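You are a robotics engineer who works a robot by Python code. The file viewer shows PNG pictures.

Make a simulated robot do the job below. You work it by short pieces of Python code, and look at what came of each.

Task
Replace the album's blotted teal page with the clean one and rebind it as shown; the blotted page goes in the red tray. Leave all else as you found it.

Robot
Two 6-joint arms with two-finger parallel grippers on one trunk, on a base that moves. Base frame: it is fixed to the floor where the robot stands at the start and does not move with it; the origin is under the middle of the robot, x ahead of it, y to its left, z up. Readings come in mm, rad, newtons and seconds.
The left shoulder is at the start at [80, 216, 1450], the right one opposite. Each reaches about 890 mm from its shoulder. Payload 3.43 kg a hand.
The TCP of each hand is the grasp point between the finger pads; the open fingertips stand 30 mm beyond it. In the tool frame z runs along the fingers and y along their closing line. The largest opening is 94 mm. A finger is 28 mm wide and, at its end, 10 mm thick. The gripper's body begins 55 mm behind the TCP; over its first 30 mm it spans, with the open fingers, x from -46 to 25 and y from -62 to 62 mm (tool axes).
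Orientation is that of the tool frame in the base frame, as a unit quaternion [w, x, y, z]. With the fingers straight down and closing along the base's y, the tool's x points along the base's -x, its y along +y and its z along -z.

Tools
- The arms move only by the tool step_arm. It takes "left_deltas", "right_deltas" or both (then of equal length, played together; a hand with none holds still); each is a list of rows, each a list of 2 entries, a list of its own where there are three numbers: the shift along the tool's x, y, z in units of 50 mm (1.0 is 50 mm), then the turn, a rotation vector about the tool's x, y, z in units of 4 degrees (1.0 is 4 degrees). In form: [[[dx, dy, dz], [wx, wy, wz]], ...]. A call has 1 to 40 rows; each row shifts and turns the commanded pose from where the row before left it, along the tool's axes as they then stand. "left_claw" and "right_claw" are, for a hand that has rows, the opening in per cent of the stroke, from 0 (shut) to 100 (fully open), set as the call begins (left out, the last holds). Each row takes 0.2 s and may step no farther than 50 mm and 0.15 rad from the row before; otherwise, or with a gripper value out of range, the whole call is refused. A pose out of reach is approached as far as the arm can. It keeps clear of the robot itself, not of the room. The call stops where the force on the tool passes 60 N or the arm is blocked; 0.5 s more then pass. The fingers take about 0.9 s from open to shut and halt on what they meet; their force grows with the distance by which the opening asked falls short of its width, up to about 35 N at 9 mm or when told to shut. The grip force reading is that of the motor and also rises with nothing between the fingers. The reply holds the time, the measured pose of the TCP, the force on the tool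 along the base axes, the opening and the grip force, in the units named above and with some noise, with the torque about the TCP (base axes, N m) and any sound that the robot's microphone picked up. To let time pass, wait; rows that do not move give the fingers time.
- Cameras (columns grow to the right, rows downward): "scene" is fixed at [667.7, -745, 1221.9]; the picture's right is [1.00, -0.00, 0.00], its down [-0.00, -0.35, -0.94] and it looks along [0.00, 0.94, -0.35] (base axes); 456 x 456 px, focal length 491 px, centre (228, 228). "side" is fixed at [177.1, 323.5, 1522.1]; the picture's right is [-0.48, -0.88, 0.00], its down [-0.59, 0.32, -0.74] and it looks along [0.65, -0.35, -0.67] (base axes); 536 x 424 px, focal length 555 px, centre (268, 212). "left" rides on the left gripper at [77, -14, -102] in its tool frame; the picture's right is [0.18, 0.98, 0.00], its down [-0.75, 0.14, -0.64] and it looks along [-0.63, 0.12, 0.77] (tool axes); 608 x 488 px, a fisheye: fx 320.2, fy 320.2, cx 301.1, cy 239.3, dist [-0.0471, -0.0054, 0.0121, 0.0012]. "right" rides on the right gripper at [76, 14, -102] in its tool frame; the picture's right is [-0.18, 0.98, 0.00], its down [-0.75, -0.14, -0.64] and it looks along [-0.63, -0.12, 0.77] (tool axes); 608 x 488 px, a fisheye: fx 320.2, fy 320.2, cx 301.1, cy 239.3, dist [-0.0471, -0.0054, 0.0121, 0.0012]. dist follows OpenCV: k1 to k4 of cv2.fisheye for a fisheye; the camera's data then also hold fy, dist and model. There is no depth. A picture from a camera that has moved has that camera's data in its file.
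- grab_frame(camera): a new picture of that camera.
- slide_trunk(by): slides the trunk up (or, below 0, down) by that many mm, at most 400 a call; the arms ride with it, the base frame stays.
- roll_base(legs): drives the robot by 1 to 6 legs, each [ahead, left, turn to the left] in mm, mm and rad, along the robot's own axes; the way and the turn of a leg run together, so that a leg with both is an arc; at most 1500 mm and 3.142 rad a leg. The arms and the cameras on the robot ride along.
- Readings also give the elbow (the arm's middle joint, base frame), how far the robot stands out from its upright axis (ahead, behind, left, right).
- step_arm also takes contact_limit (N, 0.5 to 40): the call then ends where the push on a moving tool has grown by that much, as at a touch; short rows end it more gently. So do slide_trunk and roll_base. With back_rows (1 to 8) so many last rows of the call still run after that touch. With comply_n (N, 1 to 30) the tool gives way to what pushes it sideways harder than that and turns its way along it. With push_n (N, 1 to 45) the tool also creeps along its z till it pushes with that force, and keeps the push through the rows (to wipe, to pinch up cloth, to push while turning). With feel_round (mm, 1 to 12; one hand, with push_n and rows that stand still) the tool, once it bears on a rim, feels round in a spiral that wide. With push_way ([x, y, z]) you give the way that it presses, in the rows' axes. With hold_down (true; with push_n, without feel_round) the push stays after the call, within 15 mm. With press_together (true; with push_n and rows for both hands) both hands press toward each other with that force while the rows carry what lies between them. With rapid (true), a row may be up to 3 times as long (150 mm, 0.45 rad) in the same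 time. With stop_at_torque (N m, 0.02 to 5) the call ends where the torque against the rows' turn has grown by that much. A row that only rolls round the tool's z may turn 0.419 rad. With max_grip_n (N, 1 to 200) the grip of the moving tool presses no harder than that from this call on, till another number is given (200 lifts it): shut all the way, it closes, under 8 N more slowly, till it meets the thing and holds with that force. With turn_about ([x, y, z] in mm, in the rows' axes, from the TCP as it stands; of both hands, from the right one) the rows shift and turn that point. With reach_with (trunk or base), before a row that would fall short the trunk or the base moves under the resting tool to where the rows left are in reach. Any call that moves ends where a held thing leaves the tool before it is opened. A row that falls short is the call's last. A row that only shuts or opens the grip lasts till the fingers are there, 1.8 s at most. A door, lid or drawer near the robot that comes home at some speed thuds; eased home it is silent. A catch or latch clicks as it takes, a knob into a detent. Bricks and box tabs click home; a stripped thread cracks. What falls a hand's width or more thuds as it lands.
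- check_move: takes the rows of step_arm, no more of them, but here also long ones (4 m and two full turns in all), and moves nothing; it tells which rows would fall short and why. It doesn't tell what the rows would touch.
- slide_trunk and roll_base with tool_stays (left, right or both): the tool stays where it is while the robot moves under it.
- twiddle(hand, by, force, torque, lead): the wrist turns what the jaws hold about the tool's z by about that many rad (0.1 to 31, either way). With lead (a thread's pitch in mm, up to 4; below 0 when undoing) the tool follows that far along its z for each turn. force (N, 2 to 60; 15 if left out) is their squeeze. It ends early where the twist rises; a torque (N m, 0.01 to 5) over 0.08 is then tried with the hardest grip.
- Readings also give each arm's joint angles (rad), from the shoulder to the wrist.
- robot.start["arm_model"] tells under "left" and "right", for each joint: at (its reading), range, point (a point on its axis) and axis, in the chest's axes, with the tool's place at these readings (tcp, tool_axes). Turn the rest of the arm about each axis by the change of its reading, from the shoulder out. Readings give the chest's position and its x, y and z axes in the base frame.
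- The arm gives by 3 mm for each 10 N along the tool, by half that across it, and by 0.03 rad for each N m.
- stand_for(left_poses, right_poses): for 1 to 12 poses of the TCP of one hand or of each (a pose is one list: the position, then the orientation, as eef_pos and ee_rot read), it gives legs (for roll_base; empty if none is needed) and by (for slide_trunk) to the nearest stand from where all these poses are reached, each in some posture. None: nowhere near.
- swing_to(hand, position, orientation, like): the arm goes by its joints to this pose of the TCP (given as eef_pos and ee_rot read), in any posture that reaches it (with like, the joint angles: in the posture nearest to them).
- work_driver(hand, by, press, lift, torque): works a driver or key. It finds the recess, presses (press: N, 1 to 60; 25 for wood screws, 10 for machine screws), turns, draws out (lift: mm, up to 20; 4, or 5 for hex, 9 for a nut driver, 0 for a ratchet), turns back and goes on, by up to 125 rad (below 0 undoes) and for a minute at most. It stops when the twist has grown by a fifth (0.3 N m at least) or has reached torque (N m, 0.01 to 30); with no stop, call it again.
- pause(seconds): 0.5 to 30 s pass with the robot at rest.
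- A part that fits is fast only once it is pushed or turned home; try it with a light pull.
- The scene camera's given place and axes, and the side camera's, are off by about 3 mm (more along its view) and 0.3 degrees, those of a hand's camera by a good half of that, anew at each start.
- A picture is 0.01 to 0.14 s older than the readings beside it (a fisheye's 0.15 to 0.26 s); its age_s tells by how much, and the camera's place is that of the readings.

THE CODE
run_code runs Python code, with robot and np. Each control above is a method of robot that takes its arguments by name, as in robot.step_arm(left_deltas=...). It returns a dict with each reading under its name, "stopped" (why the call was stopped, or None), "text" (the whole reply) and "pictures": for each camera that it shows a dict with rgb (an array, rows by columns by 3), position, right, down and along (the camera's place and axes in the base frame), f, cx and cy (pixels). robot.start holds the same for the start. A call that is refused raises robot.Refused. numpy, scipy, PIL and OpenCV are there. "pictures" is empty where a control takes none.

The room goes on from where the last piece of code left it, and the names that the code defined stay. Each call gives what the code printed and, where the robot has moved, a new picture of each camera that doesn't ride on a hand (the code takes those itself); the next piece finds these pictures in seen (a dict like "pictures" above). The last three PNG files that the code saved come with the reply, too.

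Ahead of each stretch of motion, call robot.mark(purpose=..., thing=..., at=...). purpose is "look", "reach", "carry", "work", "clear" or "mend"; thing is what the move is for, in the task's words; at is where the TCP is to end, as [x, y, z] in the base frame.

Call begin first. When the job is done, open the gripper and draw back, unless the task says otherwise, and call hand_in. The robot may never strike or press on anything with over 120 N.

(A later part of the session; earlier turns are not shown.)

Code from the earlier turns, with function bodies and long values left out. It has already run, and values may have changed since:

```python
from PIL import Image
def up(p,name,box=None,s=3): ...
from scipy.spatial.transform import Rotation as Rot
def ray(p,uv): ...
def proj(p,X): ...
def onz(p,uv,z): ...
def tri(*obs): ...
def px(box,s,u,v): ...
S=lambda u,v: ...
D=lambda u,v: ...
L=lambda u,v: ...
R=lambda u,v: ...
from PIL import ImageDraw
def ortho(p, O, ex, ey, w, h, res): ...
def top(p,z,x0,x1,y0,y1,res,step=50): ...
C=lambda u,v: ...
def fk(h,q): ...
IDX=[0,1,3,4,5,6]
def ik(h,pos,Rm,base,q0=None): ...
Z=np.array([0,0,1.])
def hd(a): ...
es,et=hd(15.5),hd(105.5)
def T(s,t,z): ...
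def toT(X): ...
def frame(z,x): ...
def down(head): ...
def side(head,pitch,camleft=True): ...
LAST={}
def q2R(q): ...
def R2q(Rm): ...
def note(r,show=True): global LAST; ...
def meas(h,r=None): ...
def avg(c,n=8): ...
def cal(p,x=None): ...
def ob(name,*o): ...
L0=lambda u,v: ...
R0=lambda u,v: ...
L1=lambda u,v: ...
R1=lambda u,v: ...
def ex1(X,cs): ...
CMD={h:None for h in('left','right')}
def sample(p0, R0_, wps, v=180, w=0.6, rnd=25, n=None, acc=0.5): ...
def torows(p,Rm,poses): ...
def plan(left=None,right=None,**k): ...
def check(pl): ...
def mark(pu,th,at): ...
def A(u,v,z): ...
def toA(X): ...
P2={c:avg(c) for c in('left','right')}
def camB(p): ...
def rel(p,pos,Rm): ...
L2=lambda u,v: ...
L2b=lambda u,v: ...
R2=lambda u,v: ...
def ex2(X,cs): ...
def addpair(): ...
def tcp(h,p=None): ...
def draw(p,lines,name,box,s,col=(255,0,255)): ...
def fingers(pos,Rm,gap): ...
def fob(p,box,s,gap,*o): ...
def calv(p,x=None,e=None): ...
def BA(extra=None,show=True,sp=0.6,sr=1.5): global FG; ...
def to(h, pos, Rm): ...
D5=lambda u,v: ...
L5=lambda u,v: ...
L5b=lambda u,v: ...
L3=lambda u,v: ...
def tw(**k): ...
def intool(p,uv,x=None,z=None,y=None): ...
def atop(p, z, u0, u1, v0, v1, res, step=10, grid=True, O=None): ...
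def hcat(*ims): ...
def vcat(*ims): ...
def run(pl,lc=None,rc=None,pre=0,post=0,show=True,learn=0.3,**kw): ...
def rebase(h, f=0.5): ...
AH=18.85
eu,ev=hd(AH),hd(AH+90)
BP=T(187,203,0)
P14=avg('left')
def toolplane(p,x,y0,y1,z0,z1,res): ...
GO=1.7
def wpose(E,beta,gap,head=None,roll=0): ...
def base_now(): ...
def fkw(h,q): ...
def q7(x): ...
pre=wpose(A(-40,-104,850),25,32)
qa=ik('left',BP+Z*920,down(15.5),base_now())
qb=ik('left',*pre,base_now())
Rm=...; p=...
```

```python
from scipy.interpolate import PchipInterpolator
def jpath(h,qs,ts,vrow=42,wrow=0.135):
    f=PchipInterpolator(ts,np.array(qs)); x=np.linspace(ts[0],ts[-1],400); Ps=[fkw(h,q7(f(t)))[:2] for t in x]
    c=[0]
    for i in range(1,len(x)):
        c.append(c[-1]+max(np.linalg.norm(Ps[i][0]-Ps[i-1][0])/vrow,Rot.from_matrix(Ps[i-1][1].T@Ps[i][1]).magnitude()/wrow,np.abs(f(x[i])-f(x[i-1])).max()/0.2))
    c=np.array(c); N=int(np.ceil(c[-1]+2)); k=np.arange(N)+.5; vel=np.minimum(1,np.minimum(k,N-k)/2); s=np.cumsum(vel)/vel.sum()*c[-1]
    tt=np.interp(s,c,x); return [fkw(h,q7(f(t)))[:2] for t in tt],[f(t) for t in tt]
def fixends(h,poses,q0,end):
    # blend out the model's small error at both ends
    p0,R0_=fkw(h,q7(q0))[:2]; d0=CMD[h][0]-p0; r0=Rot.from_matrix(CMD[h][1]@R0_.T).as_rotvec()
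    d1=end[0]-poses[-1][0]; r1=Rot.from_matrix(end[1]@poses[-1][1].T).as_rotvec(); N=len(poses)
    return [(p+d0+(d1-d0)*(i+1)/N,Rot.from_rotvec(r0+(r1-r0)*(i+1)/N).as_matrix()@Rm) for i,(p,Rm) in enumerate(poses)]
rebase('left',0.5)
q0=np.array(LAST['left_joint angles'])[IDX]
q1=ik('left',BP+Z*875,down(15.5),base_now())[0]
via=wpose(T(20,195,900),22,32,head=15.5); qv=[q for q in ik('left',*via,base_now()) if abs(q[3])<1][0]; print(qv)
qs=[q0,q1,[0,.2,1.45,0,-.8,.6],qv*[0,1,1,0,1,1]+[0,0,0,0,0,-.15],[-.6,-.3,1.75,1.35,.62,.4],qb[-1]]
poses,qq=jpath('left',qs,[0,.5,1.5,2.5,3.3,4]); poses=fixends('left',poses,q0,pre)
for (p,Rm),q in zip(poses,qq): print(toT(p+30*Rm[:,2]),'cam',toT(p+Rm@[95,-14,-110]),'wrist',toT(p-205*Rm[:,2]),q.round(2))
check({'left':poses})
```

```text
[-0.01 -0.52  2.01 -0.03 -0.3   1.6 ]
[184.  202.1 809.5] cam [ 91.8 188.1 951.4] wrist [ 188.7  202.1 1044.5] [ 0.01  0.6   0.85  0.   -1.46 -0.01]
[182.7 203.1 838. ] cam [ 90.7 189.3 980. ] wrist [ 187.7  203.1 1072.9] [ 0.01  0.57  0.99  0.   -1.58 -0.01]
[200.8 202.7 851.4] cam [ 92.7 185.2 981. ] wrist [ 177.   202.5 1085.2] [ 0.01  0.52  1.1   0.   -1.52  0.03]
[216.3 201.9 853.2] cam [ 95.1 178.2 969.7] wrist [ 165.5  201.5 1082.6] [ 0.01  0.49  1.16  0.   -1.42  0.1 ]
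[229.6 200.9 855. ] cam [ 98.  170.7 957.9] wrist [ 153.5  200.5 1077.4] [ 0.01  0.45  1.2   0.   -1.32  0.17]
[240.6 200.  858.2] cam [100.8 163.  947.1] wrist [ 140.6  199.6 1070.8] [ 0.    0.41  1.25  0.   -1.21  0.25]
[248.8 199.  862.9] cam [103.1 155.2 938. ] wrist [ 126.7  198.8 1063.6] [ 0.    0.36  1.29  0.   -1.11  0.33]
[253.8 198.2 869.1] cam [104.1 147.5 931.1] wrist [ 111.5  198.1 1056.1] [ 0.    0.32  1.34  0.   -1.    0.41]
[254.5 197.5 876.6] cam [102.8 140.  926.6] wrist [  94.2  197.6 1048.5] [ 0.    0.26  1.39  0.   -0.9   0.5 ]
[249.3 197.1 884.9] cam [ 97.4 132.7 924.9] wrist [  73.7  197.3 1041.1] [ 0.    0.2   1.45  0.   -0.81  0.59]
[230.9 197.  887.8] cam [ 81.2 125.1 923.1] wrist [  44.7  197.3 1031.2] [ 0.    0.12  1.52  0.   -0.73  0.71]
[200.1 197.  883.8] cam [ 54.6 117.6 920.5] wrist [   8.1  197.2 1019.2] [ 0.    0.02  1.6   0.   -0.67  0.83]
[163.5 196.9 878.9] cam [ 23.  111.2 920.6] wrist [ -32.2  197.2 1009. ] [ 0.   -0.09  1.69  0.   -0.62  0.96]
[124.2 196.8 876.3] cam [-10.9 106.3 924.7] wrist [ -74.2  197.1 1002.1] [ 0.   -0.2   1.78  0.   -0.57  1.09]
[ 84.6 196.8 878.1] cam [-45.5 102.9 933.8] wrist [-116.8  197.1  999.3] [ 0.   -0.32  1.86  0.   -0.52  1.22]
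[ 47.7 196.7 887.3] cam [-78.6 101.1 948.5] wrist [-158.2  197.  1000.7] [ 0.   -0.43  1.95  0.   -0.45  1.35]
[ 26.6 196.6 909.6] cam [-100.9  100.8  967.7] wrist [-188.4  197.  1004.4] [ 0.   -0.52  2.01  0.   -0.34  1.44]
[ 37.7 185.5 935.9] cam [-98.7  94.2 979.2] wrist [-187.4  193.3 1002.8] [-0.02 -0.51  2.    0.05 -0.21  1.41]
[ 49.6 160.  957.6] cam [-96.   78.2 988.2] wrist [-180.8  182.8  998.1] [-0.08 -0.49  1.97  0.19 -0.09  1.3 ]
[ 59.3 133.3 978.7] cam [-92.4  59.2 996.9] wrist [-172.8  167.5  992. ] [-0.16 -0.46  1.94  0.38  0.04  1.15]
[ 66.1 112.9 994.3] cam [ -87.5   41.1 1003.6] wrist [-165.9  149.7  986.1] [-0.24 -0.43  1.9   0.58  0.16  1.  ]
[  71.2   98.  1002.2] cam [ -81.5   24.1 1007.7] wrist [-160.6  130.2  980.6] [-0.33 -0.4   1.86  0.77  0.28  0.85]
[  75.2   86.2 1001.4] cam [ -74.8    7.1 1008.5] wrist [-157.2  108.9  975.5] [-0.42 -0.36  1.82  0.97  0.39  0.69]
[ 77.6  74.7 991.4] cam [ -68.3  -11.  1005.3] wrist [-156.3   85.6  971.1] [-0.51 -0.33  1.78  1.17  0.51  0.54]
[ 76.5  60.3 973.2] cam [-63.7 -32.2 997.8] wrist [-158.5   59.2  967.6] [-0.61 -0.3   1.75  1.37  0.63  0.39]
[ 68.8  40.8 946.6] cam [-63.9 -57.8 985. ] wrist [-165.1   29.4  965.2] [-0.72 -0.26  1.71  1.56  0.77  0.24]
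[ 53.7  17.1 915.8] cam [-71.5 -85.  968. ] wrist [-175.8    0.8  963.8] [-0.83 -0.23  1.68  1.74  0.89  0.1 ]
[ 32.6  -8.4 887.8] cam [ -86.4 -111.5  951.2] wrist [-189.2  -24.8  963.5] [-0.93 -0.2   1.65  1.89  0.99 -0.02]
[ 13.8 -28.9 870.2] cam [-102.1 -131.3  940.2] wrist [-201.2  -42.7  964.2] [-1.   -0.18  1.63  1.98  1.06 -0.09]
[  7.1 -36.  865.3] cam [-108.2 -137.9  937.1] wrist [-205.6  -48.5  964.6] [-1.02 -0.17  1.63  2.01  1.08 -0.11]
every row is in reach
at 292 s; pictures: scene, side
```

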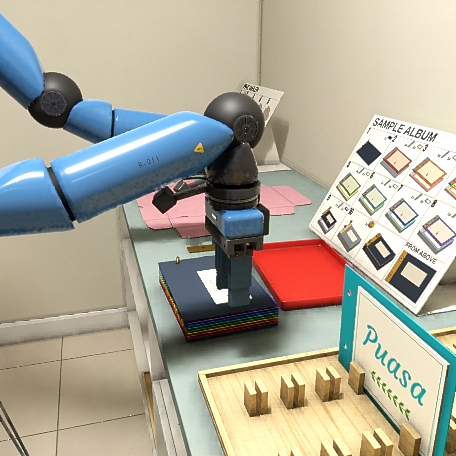

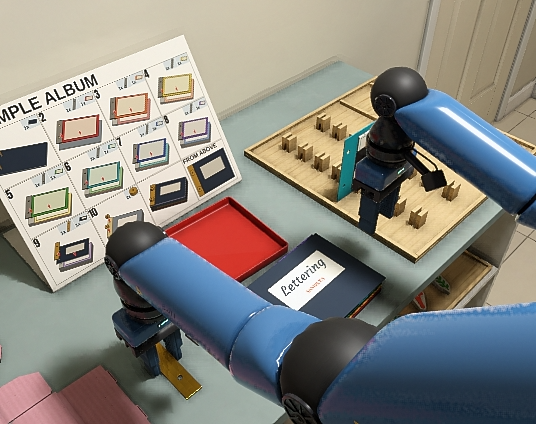

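```python
qs=[q0,q1,[0,.2,1.42,0,-.95,.55],[0,-.36,1.72,0,-.25,1.25],[-.03,-.45,1.68,.12,.15,1.38],[-.45,-.37,1.68,1.3,.47,.45],qb[-1]]
poses,qq=jpath('left',qs,[0,.5,1.4,2.4,2.9,3.6,4.4]); poses=fixends('left',poses,q0,pre)
for (p,Rm),q in zip(poses,qq): print(toT(p+30*Rm[:,2]),'cam',toT(p+Rm@[95,-14,-110]),'wrist',toT(p-205*Rm[:,2]),q.round(2))
check({'left':poses})
```

```text
[183.9 202.1 809.5] cam [ 91.8 188.1 951.4] wrist [ 188.7  202.1 1044.5] [ 0.01  0.6   0.85  0.   -1.46 -0.01]
[182.8 203.1 838.2] cam [ 90.7 189.3 980.2] wrist [ 187.7  203.1 1073.2] [ 0.01  0.57  0.99  0.   -1.58 -0.01]
[198.  202.5 849.9] cam [ 90.2 184.2 979.7] wrist [ 174.5  202.3 1083.7] [ 0.01  0.52  1.11  0.   -1.52  0.04]
[208.1 201.4 848.5] cam [ 88.5 175.7 966.2] wrist [ 159.3  201.1 1078.4] [ 0.01  0.47  1.18  0.   -1.43  0.12]
[215.6 200.3 846.6] cam [ 86.8 166.8 952.1] wrist [ 143.2  200.  1070.2] [ 0.    0.41  1.23  0.   -1.33  0.21]
[220.6 199.2 845.6] cam [ 84.9 157.9 938.8] wrist [ 126.1  199.  1060.7] [ 0.    0.36  1.28  0.   -1.23  0.3 ]
[222.8 198.2 845.5] cam [ 82.1 149.2 927. ] wrist [ 107.5  198.1 1050.3] [ 0.    0.3   1.33  0.   -1.13  0.39]
[221.4 197.4 846.3] cam [ 77.6 141.  916.8] wrist [  87.1  197.5 1039.2] [ 0.    0.24  1.38  0.   -1.02  0.48]
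[214.1 197.2 846.6] cam [ 69.1 133.4 907.8] wrist [  62.9  197.4 1026.6] [ 0.    0.18  1.44  0.   -0.92  0.58]
[196.9 197.1 843.3] cam [ 53.  125.8 898.4] wrist [  32.4  197.3 1011.2] [ 0.    0.09  1.5   0.   -0.81  0.69]
[172.3 197.  838.2] cam [ 31.  118.7 890.4] wrist [ -2.8 197.3 995. ] [ 0.   -0.    1.56  0.   -0.71  0.81]
[143.3 197.  833.9] cam [  5.2 112.6 885.2] wrist [-40.8 197.2 979.9] [ 0.   -0.1   1.61  0.   -0.61  0.93]
[112.5 196.9 832. ] cam [-22.5 107.7 883.5] wrist [-80.1 197.1 966.7] [ 0.   -0.2   1.66  0.   -0.5   1.05]
[ 83.3 196.8 834.2] cam [-49.6 104.2 885.1] wrist [-118.3  197.1  955. ] [ 0.   -0.3   1.7   0.   -0.38  1.17]
[ 62.7 196.7 842.3] cam [-70.6 102.2 888.4] wrist [-149.4  197.   943.6] [-0.   -0.37  1.72  0.   -0.23  1.26]
[ 48.  193.6 849.6] cam [-86.9  99.1 891. ] wrist [-173.   195.8  929.6] [-0.01 -0.41  1.7   0.03 -0.07  1.33]
[ 38.  190.3 860.6] cam [-98.5  96.3 897.5] wrist [-189.7  193.7  918.8] [-0.02 -0.44  1.68  0.08  0.08  1.37]
[ 40.4 185.6 883.6] cam [-98.1  92.  913. ] wrist [-192.2  188.9  916.9] [-0.05 -0.45  1.68  0.19  0.2   1.35]
[ 45.8 175.1 898.3] cam [-93.8  82.  924. ] wrist [-188.3  178.4  918.5] [-0.11 -0.44  1.68  0.39  0.26  1.2 ]
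[ 50.1 164.4 905.7] cam [-89.6  71.2 930.8] wrist [-184.5  166.8  920.4] [-0.17 -0.43  1.68  0.59  0.3   1.04]
[ 53.6 152.6 908.9] cam [-85.6  59.1 935.5] wrist [-181.   153.9  922.6] [-0.24 -0.41  1.68  0.79  0.34  0.88]
[ 56.4 138.7 908.8] cam [-82.   45.1 938.7] wrist [-178.   139.2  925.2] [-0.31 -0.4   1.68  0.98  0.38  0.71]
[ 58.2 121.9 906.4] cam [-79.1  28.4 941.1] wrist [-175.7  122.   928.5] [-0.39 -0.38  1.68  1.18  0.43  0.54]
[ 59. 100. 904.] cam [-76.3   5.7 944.5] wrist [-174.2   98.2  933.3] [-0.5  -0.36  1.68  1.38  0.51  0.39]
[ 56.6  72.2 897. ] cam [-74.7 -23.7 945.5] wrist [-174.5   67.2  939.2] [-0.62 -0.32  1.67  1.58  0.63  0.23]
[ 47.1  36.  884.1] cam [-78.5 -61.9 942.9] wrist [-179.2   28.   946.9] [-0.76 -0.27  1.66  1.77  0.78  0.08]
[ 30.   -1.1 872.1] cam [ -89.9 -100.8  939.2] wrist [-189.6  -11.1  955.3] [-0.9  -0.22  1.65  1.92  0.93 -0.04]
[ 13.2 -27.5 866.4] cam [-103.  -128.8  937.4] wrist [-201.   -39.2  962.2] [-0.99 -0.18  1.63  1.99  1.04 -0.09]
[  7.1 -36.  865.3] cam [-108.2 -137.9  937.1] wrist [-205.6  -48.5  964.6] [-1.02 -0.17  1.63  2.01  1.08 -0.11]
left hand would fall short: row 17 (row 17: the arm can't take that pose from this posture; short by 10.0 mm and 0.087 rad; another posture of the arm reaches the last pose; with reach_with the robot looks for a place from which the rows are in reach)
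at 292 s; pictures: scene, side
```

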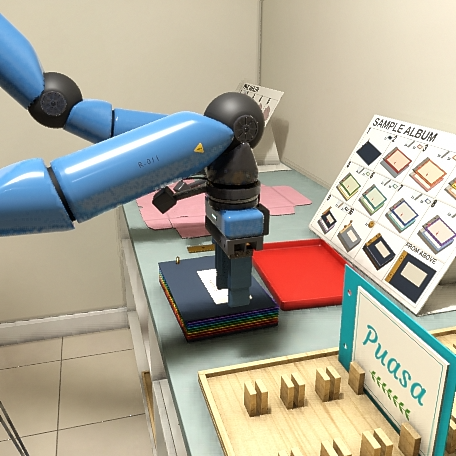

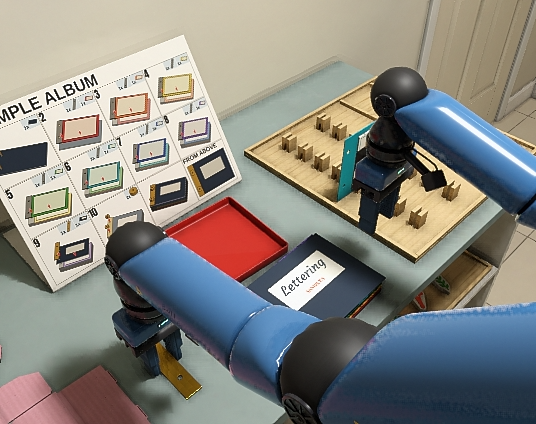

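```python
q1=ik('left',BP-20*es+Z*880,down(15.5),base_now())[0]
v3=np.array([-.2,-.43,1.68,.68,.33,.96])
for f in np.linspace(0,1,9):
    p,Rm,pts=fkw('left',q7(q1*(1-f)+v3*f)); print(toT(p+30*Rm[:,2]),'cam',toT(p+Rm@[95,-14,-110]),'wrist',toT(pts[5]))
vp=fkw('left',q7(v3))[:2]
```

```text
[169.8 201.6 851.9] cam [ 73.4 187.7 990.9] wrist [ 167.5  201.6 1086.9]
[178.1 168.1 820.4] cam [ 58.3 156.  940. ] wrist [ 130.4  188.5 1049.6]
[180.5 137.3 803.5] cam [ 42.9 123.6 902. ] wrist [  90.   177.5 1016.6]
[176.3 113.2 800.1] cam [ 26.7  93.4 878. ] wrist [ 47.  168.8 988.3]
[165.2  98.8 808.3] cam [  9.1  68.7 867.8] wrist [  1.8 162.4 964.7]
[147.1  96.4 825.7] cam [-10.6  52.2 870.3] wrist [-44.8 158.6 946.2]
[121.8 106.7 849.5] cam [-33.1  46.2 883.6] wrist [-92.1 157.4 932.7]
[ 88.9 129.6 877.2] cam [-59.3  51.6 905. ] wrist [-139.5  158.7  924.2]
[ 48.2 163.5 906.8] cam [-90.1  68.2 931.9] wrist [-186.4  162.3  920.7]
at 292 s; pictures: none, as the robot has not moved
```

```python
v2=np.array([0,-.36,1.78,0,-.3,1.25])
for f in np.linspace(0,1,11):
    p,Rm,pts=fkw('left',q7(v2*(1-f)+qb[-1]*f)); print(toT(p+30*Rm[:,2]),'cam',toT(p+Rm@[95,-14,-110]),'wrist',toT(pts[5]))
q1=ik('left',BP+Z*875,down(15.5),base_now())[0]
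poses,qq=jpath('left',[q0,q1,[0,.2,1.46,0,-1.0,.55],v2],[0,.5,1.4,2.4]); poses=fixends('left',poses,q0,poses[-1])
print([toT(p+30*Rm[:,2]).tolist() for p,Rm in poses]); check({'left':poses})
```

```text
[ 71.7 196.4 862. ] cam [-61.6 101.9 908. ] wrist [-139.8  196.5  964.4]
[ 88.1 143.4 893.2] cam [-60.1  67.3 926. ] wrist [-134.   173.9  963.9]
[ 96.  100.8 924.9] cam [-60.   36.5 943.8] wrist [-130.5  150.   963.5]
[ 98.3  69.  952.8] cam [-60.4   9.2 960.4] wrist [-129.6  125.2  963.3]
[ 97.2  46.8 972.9] cam [-61.  -14.9 974.5] wrist [-131.5   99.8  963.2]
[ 94.   31.5 982.4] cam [-61.6 -36.5 984.6] wrist [-136.3   74.   963.3]
[ 88.6  19.9 979.7] cam [-62.7 -56.5 989.1] wrist [-144.1   48.3  963.4]
[ 79.7   9.  964.6] cam [-65.6 -75.9 986.9] wrist [-154.9   22.9  963.7]
[ 64.9  -3.5 938.6] cam [-72.4 -95.7 977.3] wrist [-168.7   -1.9  964.2]
[ 41.5 -18.5 904.4] cam [ -85.5 -116.2  960.5] wrist [-185.5  -25.5  964.7]
[  7.1 -35.2 865.7] cam [-107.8 -137.2  938. ] wrist [-205.3  -47.8  965.5]
[[183.8, 202.1, 809.4], [182.5, 203.1, 837.8], [198.1, 202.5, 851.9], [207.9, 201.4, 852.7], [215.0, 200.2, 852.8], [219.7, 199.1, 853.4], [221.6, 198.1, 854.9], [220.2, 197.3, 857.1], [213.7, 197.0, 859.0], [202.1, 196.9, 860.3], [185.6, 196.8, 861.3], [164.3, 196.8, 861.8], [138.2, 196.7, 862.0], [107.2, 196.6, 862.0], [81.0, 196.5, 861.9], [71.7, 196.4, 862.0]]
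every row is in reach
at 292 s; pictures: scene, side
```

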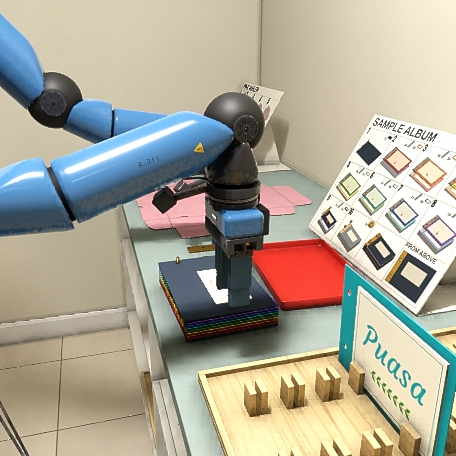

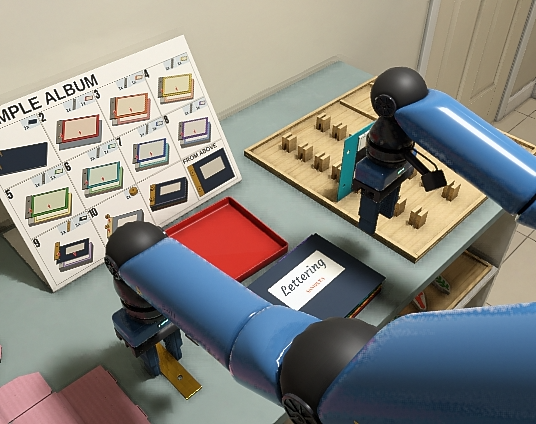

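```python
mark('clear',"album's brass bar",poses[-1][0])
r=run({'left':poses},lc=36,pre=2)
pre=wpose(A(-35,-104,846),25,36)
mark('reach',"album's cover and the pages above the teal one",pre[0])
r=note(robot.swing_to(hand='left',position=[float(x) for x in pre[0]],orientation=[float(x) for x in R2q(pre[1])],like=[float(x) for x in q7(qb[-1])]))
CMD['left']=pre; print(meas('left')[0]-pre[0],tcp('left')[0]-pre[0])
P15={c:avg(c) for c in('left','right')}
up(P15['left'],'a.png',s=2);up(P15['right'],'b.png',s=2)
```

```text
t 297.0 wall 5 stopped: None
  left [520.1 203.5 876.1] A [ 18.6 128.2 876.1] err [-0.5  2.3  1.1] [-3. -2. -3.] F [-0.4, 0.3, 0.5] T [0.02, 0.0, 0.01] gap 35.4 gf 0.1 q [ 0.01 -0.36  0.    1.78  0.03 -0.3   1.22]
t 300.4 stopped: None
  left [526.9, -40.2, 876.5] [-0.438, 0.686, -0.489, 0.313] F [-0.7, 0.6, 0.2] T [0.0, -0.01, -0.04] gap 35.4 gf 0.1 q [-1.007, -0.155, 0.0, 1.606, 2.002, 1.066, -0.105]
  right [677.0, -144.4, 923.6] [-0.001, -0.163, 0.987, 0.005] F [0.5, -0.3, 0.0] T [-0.02, 0.02, 0.05] gap 39.9 gf 0.0 q [-0.119, 0.318, 0.0, 1.56, 0.009, -1.874, 0.061]
[ 0.671 -0.472  0.738] [ 1.035 -2.093  0.548]
at 300 s; pictures: scene, side, a.png, b.png
```

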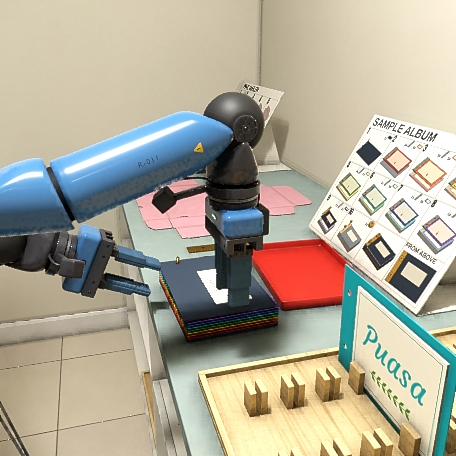

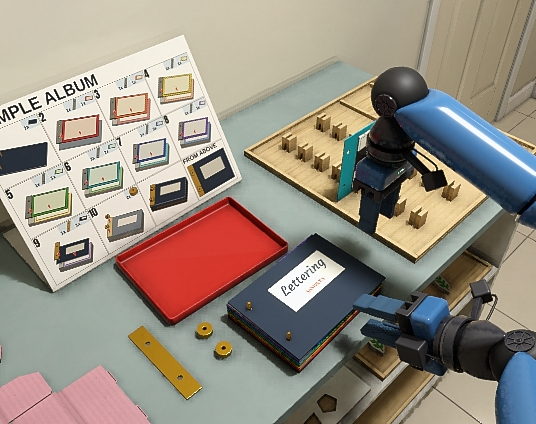

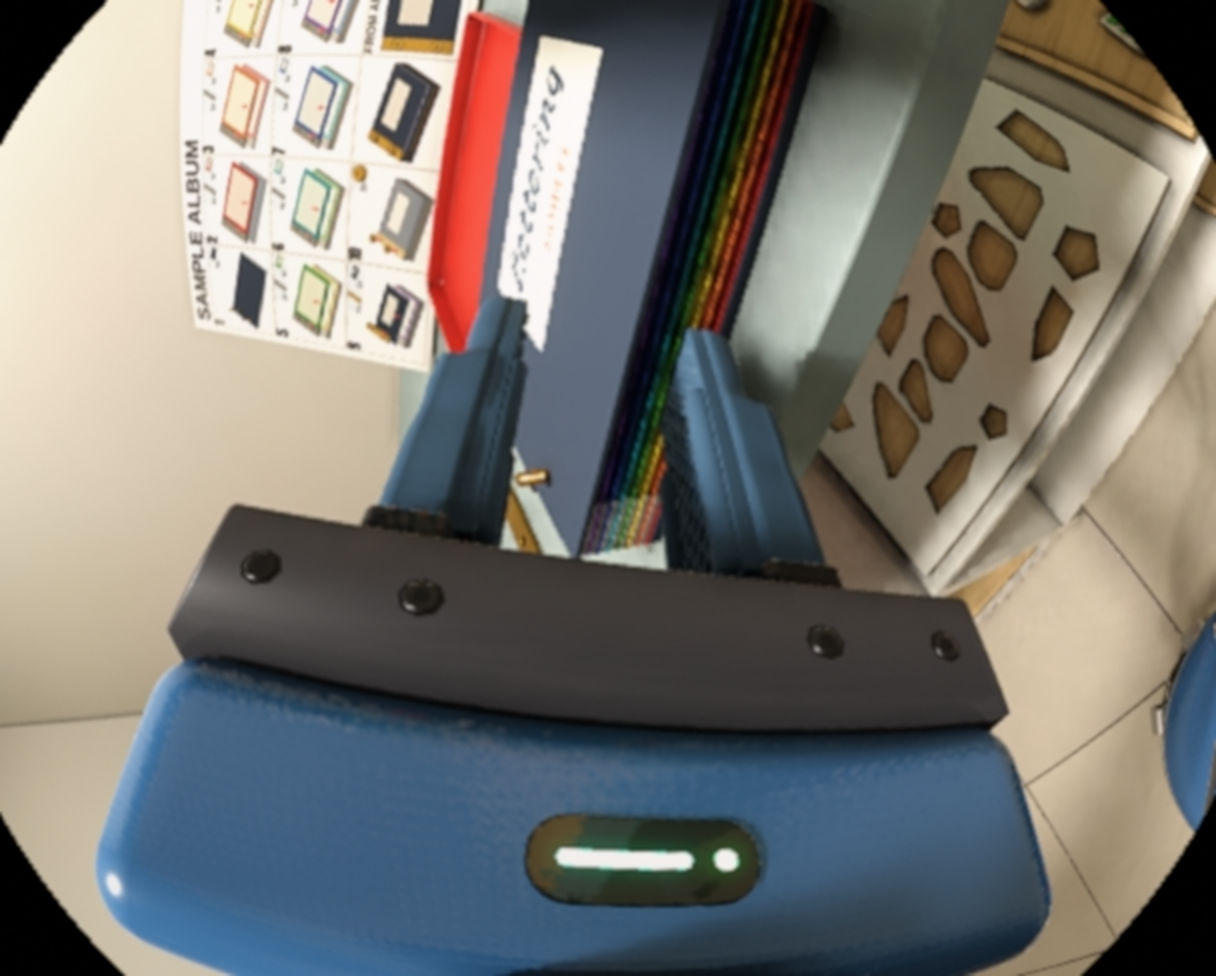

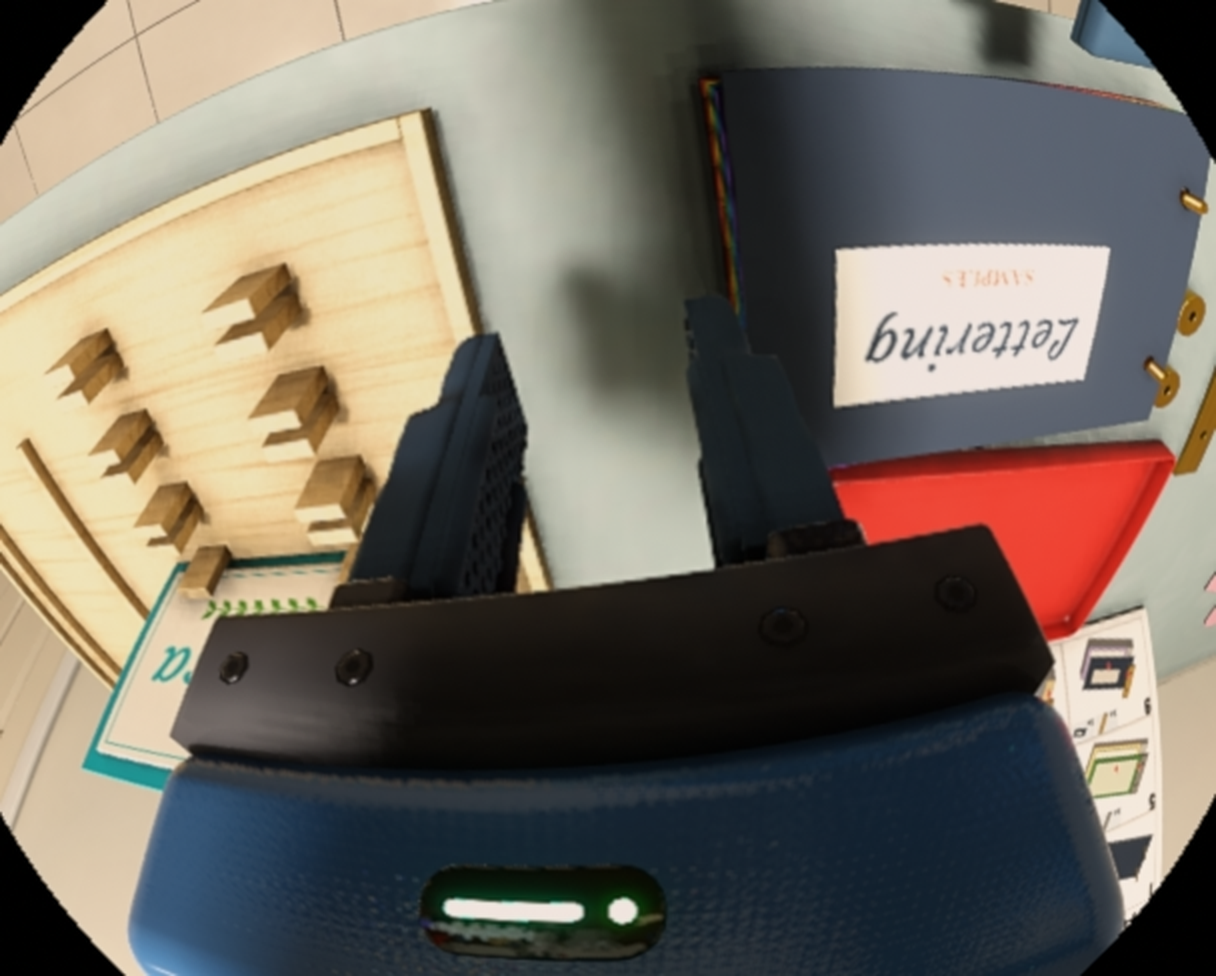

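```python
def aface(p,u,v0,v1,z0,z1,res,gain=1.0,gam=1.0,vs=1):
    a=ortho(p,A(u,v1,z1),-ev*vs,-Z,(v1-v0)/vs,z1-z0,res)
    im=Image.fromarray((np.clip((a/255.)**gam*gain,0,1)*255).astype(np.uint8)); d=ImageDraw.Draw(im)
    for z in range(int(np.ceil(z0)),int(z1)+1):
        y=(z1-z)/res; d.line([(0,y),(12 if z%5==0 else 5,y)],fill=(255,0,255))
        if z%5==0: d.text((14,y-5),str(z),fill=(255,0,255))
    for v in range(int(np.ceil(v0/10)*10),int(v1)+1,10):
        x=(v1-v)/res/vs; d.line([(x,0),(x,8)],fill=(255,0,255)); d.text((x-8,10),str(v),fill=(255,0,255))
    return im
P15['left']=avg('left',20)
c=cal(P15['left'])
aface(c,0,-190,10,795,845,.06,1.3,.6,vs=2.5).save('a.png')
im=Image.fromarray((np.clip((P15['left']['rgb']/255.)**.6*1.2,0,1)*255).astype(np.uint8)); up(np.array(im),'b.png',(250,100,400,290),6)
print(toA(c['position']))
```

```text
[-141.2 -180.9  931.1]
at 300 s; pictures: a.png, b.png
```

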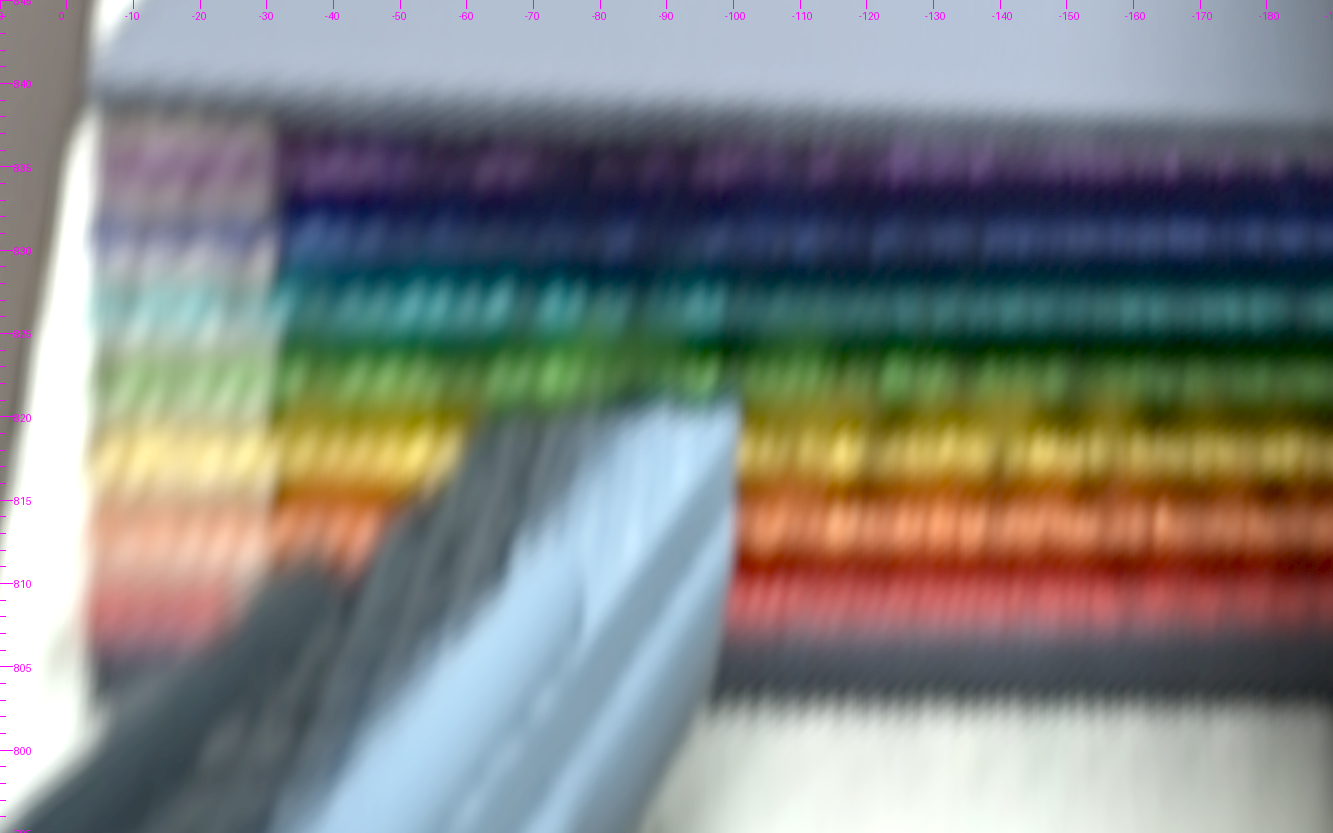

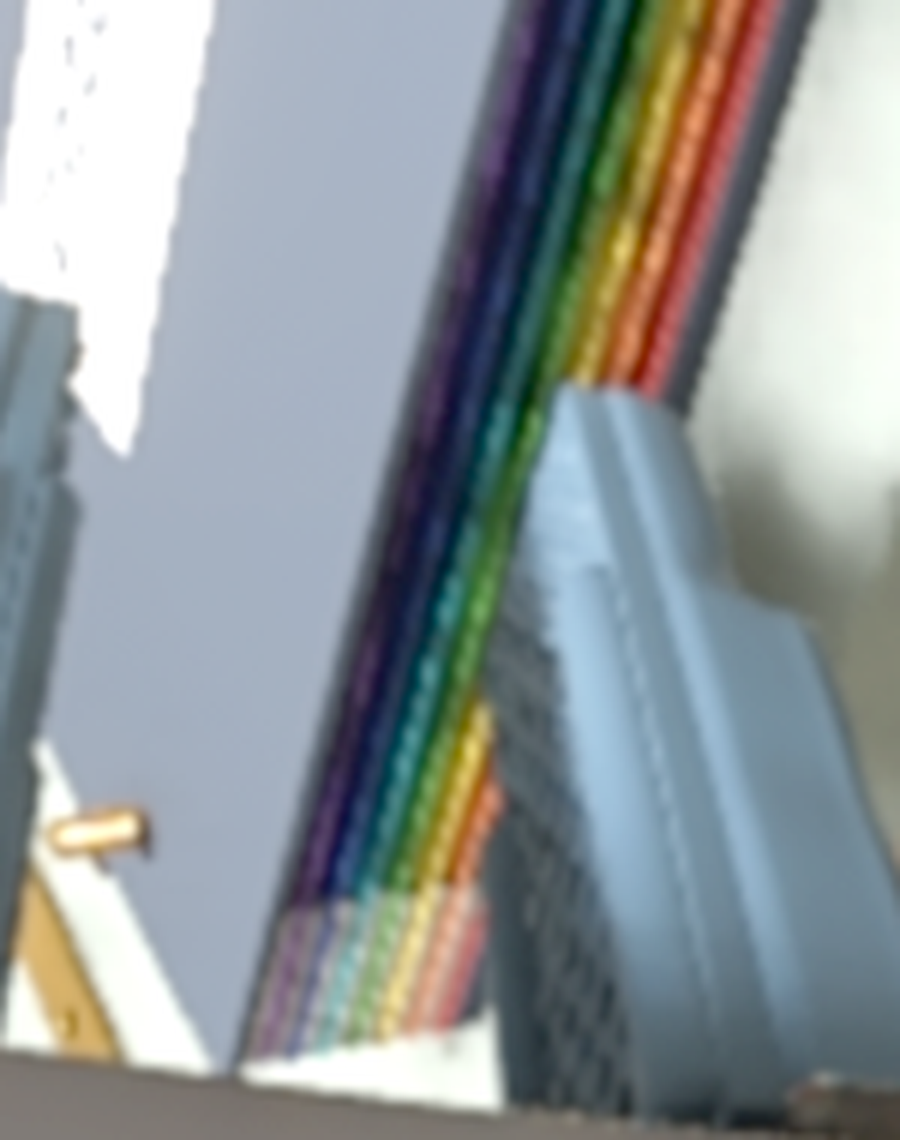

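```python
GAP=35.4
def Enow(h='left',p=None,gap=None):
    pos,Rm=tcp(h,p); return pos+Rm@np.array([0,((gap or LAST[h+'_finger_gap'])+GO)/2,30])
r=run(plan(left=[wpose(A(-14,-104,825),25,GAP),wpose(A(-4,-104,826.5),25,GAP)],v=50,rnd=5))
print(toA(Enow()))
P16={c:avg(c,16) for c in('left','right')}
c=cal(P16['left'])
def bright(p,g=.6,k=1.2): return (np.clip((p['rgb']/255.)**g*k,0,1)*255).astype(np.uint8)
aface(c,0,-190,10,795,845,.06,1.3,.6,vs=2.5).save('a.png'); up(bright(P16['left']),'b.png',(290,120,410,270),7)
up(bright(P16['right']),'c.png',(400,0,608,90),6)
```

```text
t 302.0 wall 2 stopped: None
  left [555.4 -28.8 856.4] A [ -23.1 -103.1  856.4] err [-0.   1.   0.4] [-0. -3.  3.] F [-0.3, 0.5, -0.7] T [0.0, -0.05, 0.02] gap 35.4 gf 0.1 q [-0.92 -0.1   0.    1.49  1.98  0.96 -0.08]
[  -2.6 -105.1  827. ]
at 302 s; pictures: scene, side, a.png, b.png, c.png
```

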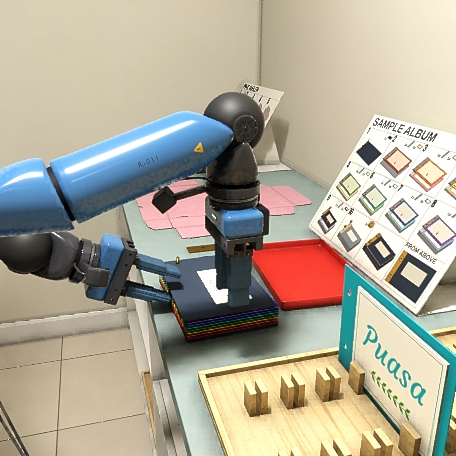

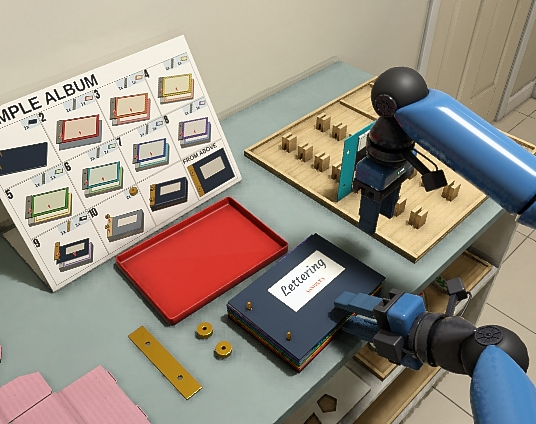

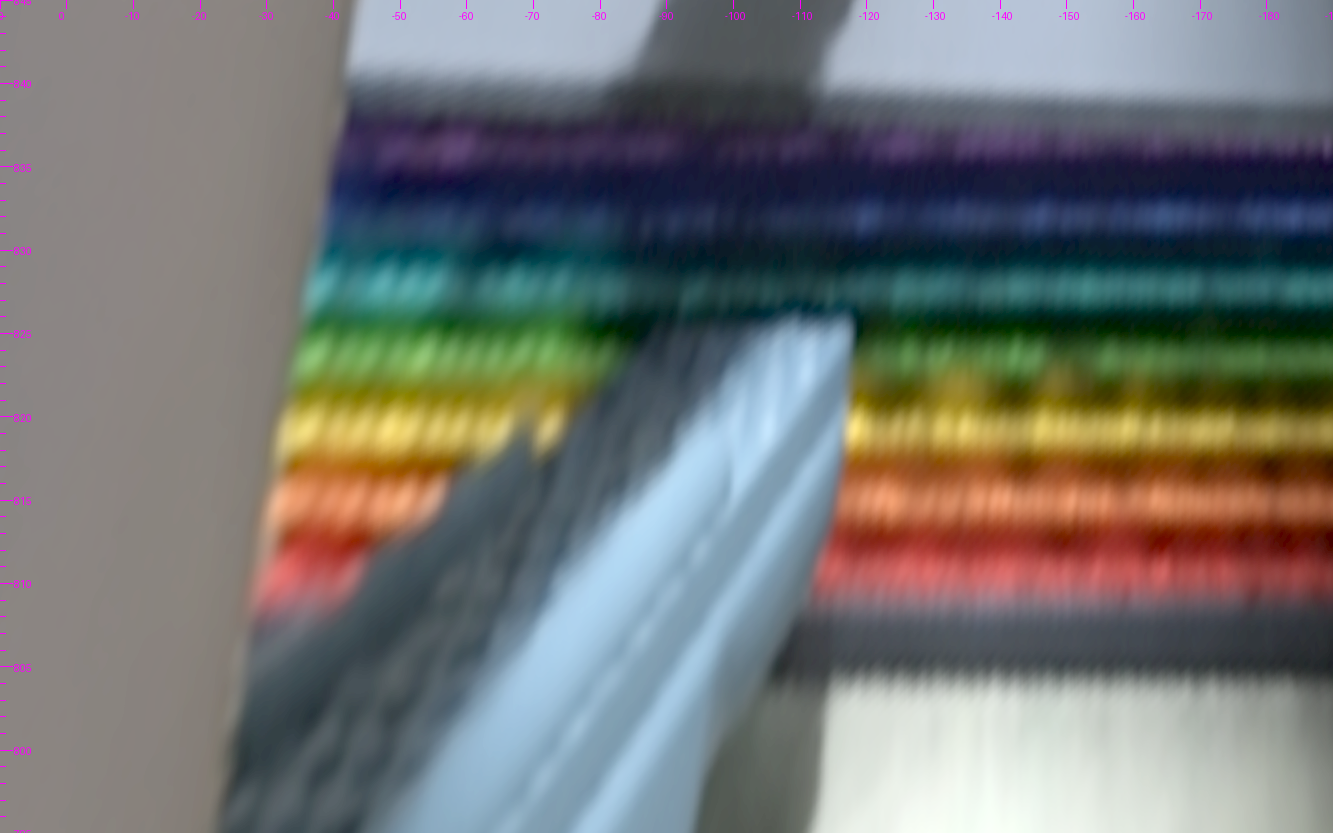

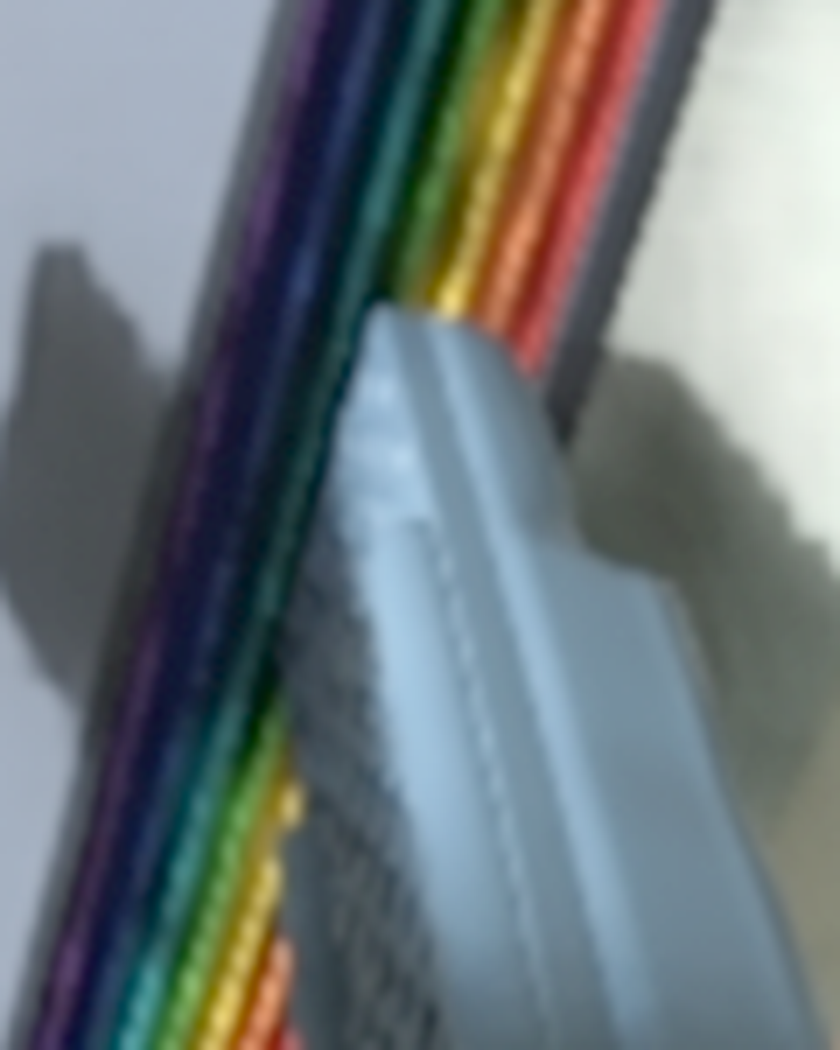

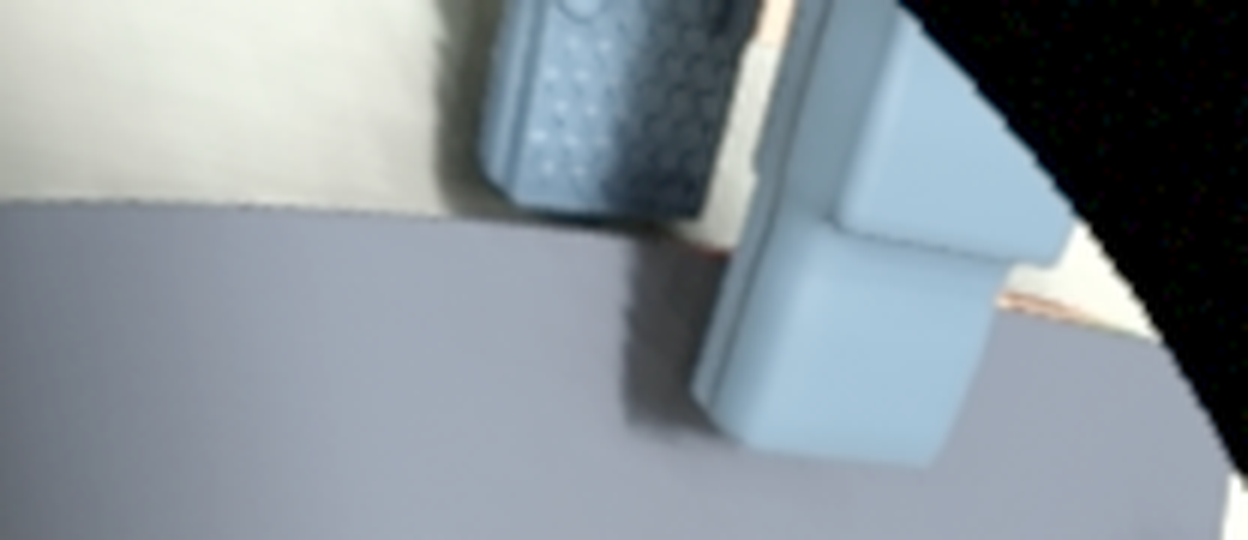

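```python
def mv(h,du=0,dv=0,dz=0,**k):
    p,Rm=CMD[h]; return (p+du*eu+dv*ev+dz*Z,Rm)
r=run(plan(left=[mv('left',5,0,0.8)],v=12,acc=0.2),post=2)
print(toA(Enow()))
P17={c:avg(c,16) for c in('left','right')}
c=cal(P17['left'])
aface(c,3,-160,-60,810,845,.04,1.6,.6,vs=2).save('a.png'); up(bright(P17['left']),'b.png',(290,120,410,270),7)
up(bright(P17['right']),'c.png',(400,0,608,90),6)
```

```text
t 303.3 wall 3 stopped: None
  left [561.1 -28.  858.1] A [ -17.4 -104.2  858.1] err [0.9 0.1 1.3] [-2. -3.  5.] F [-0.8, 0.42, 0.02] T [-0.04, 0.04, 0.01] gap 35.6 gf 0.6 q [-0.9  -0.09  0.    1.48  1.98  0.95 -0.09]
[   1.5 -105.2  828.1]
at 303 s; pictures: scene, side, a.png, b.png, c.png
```

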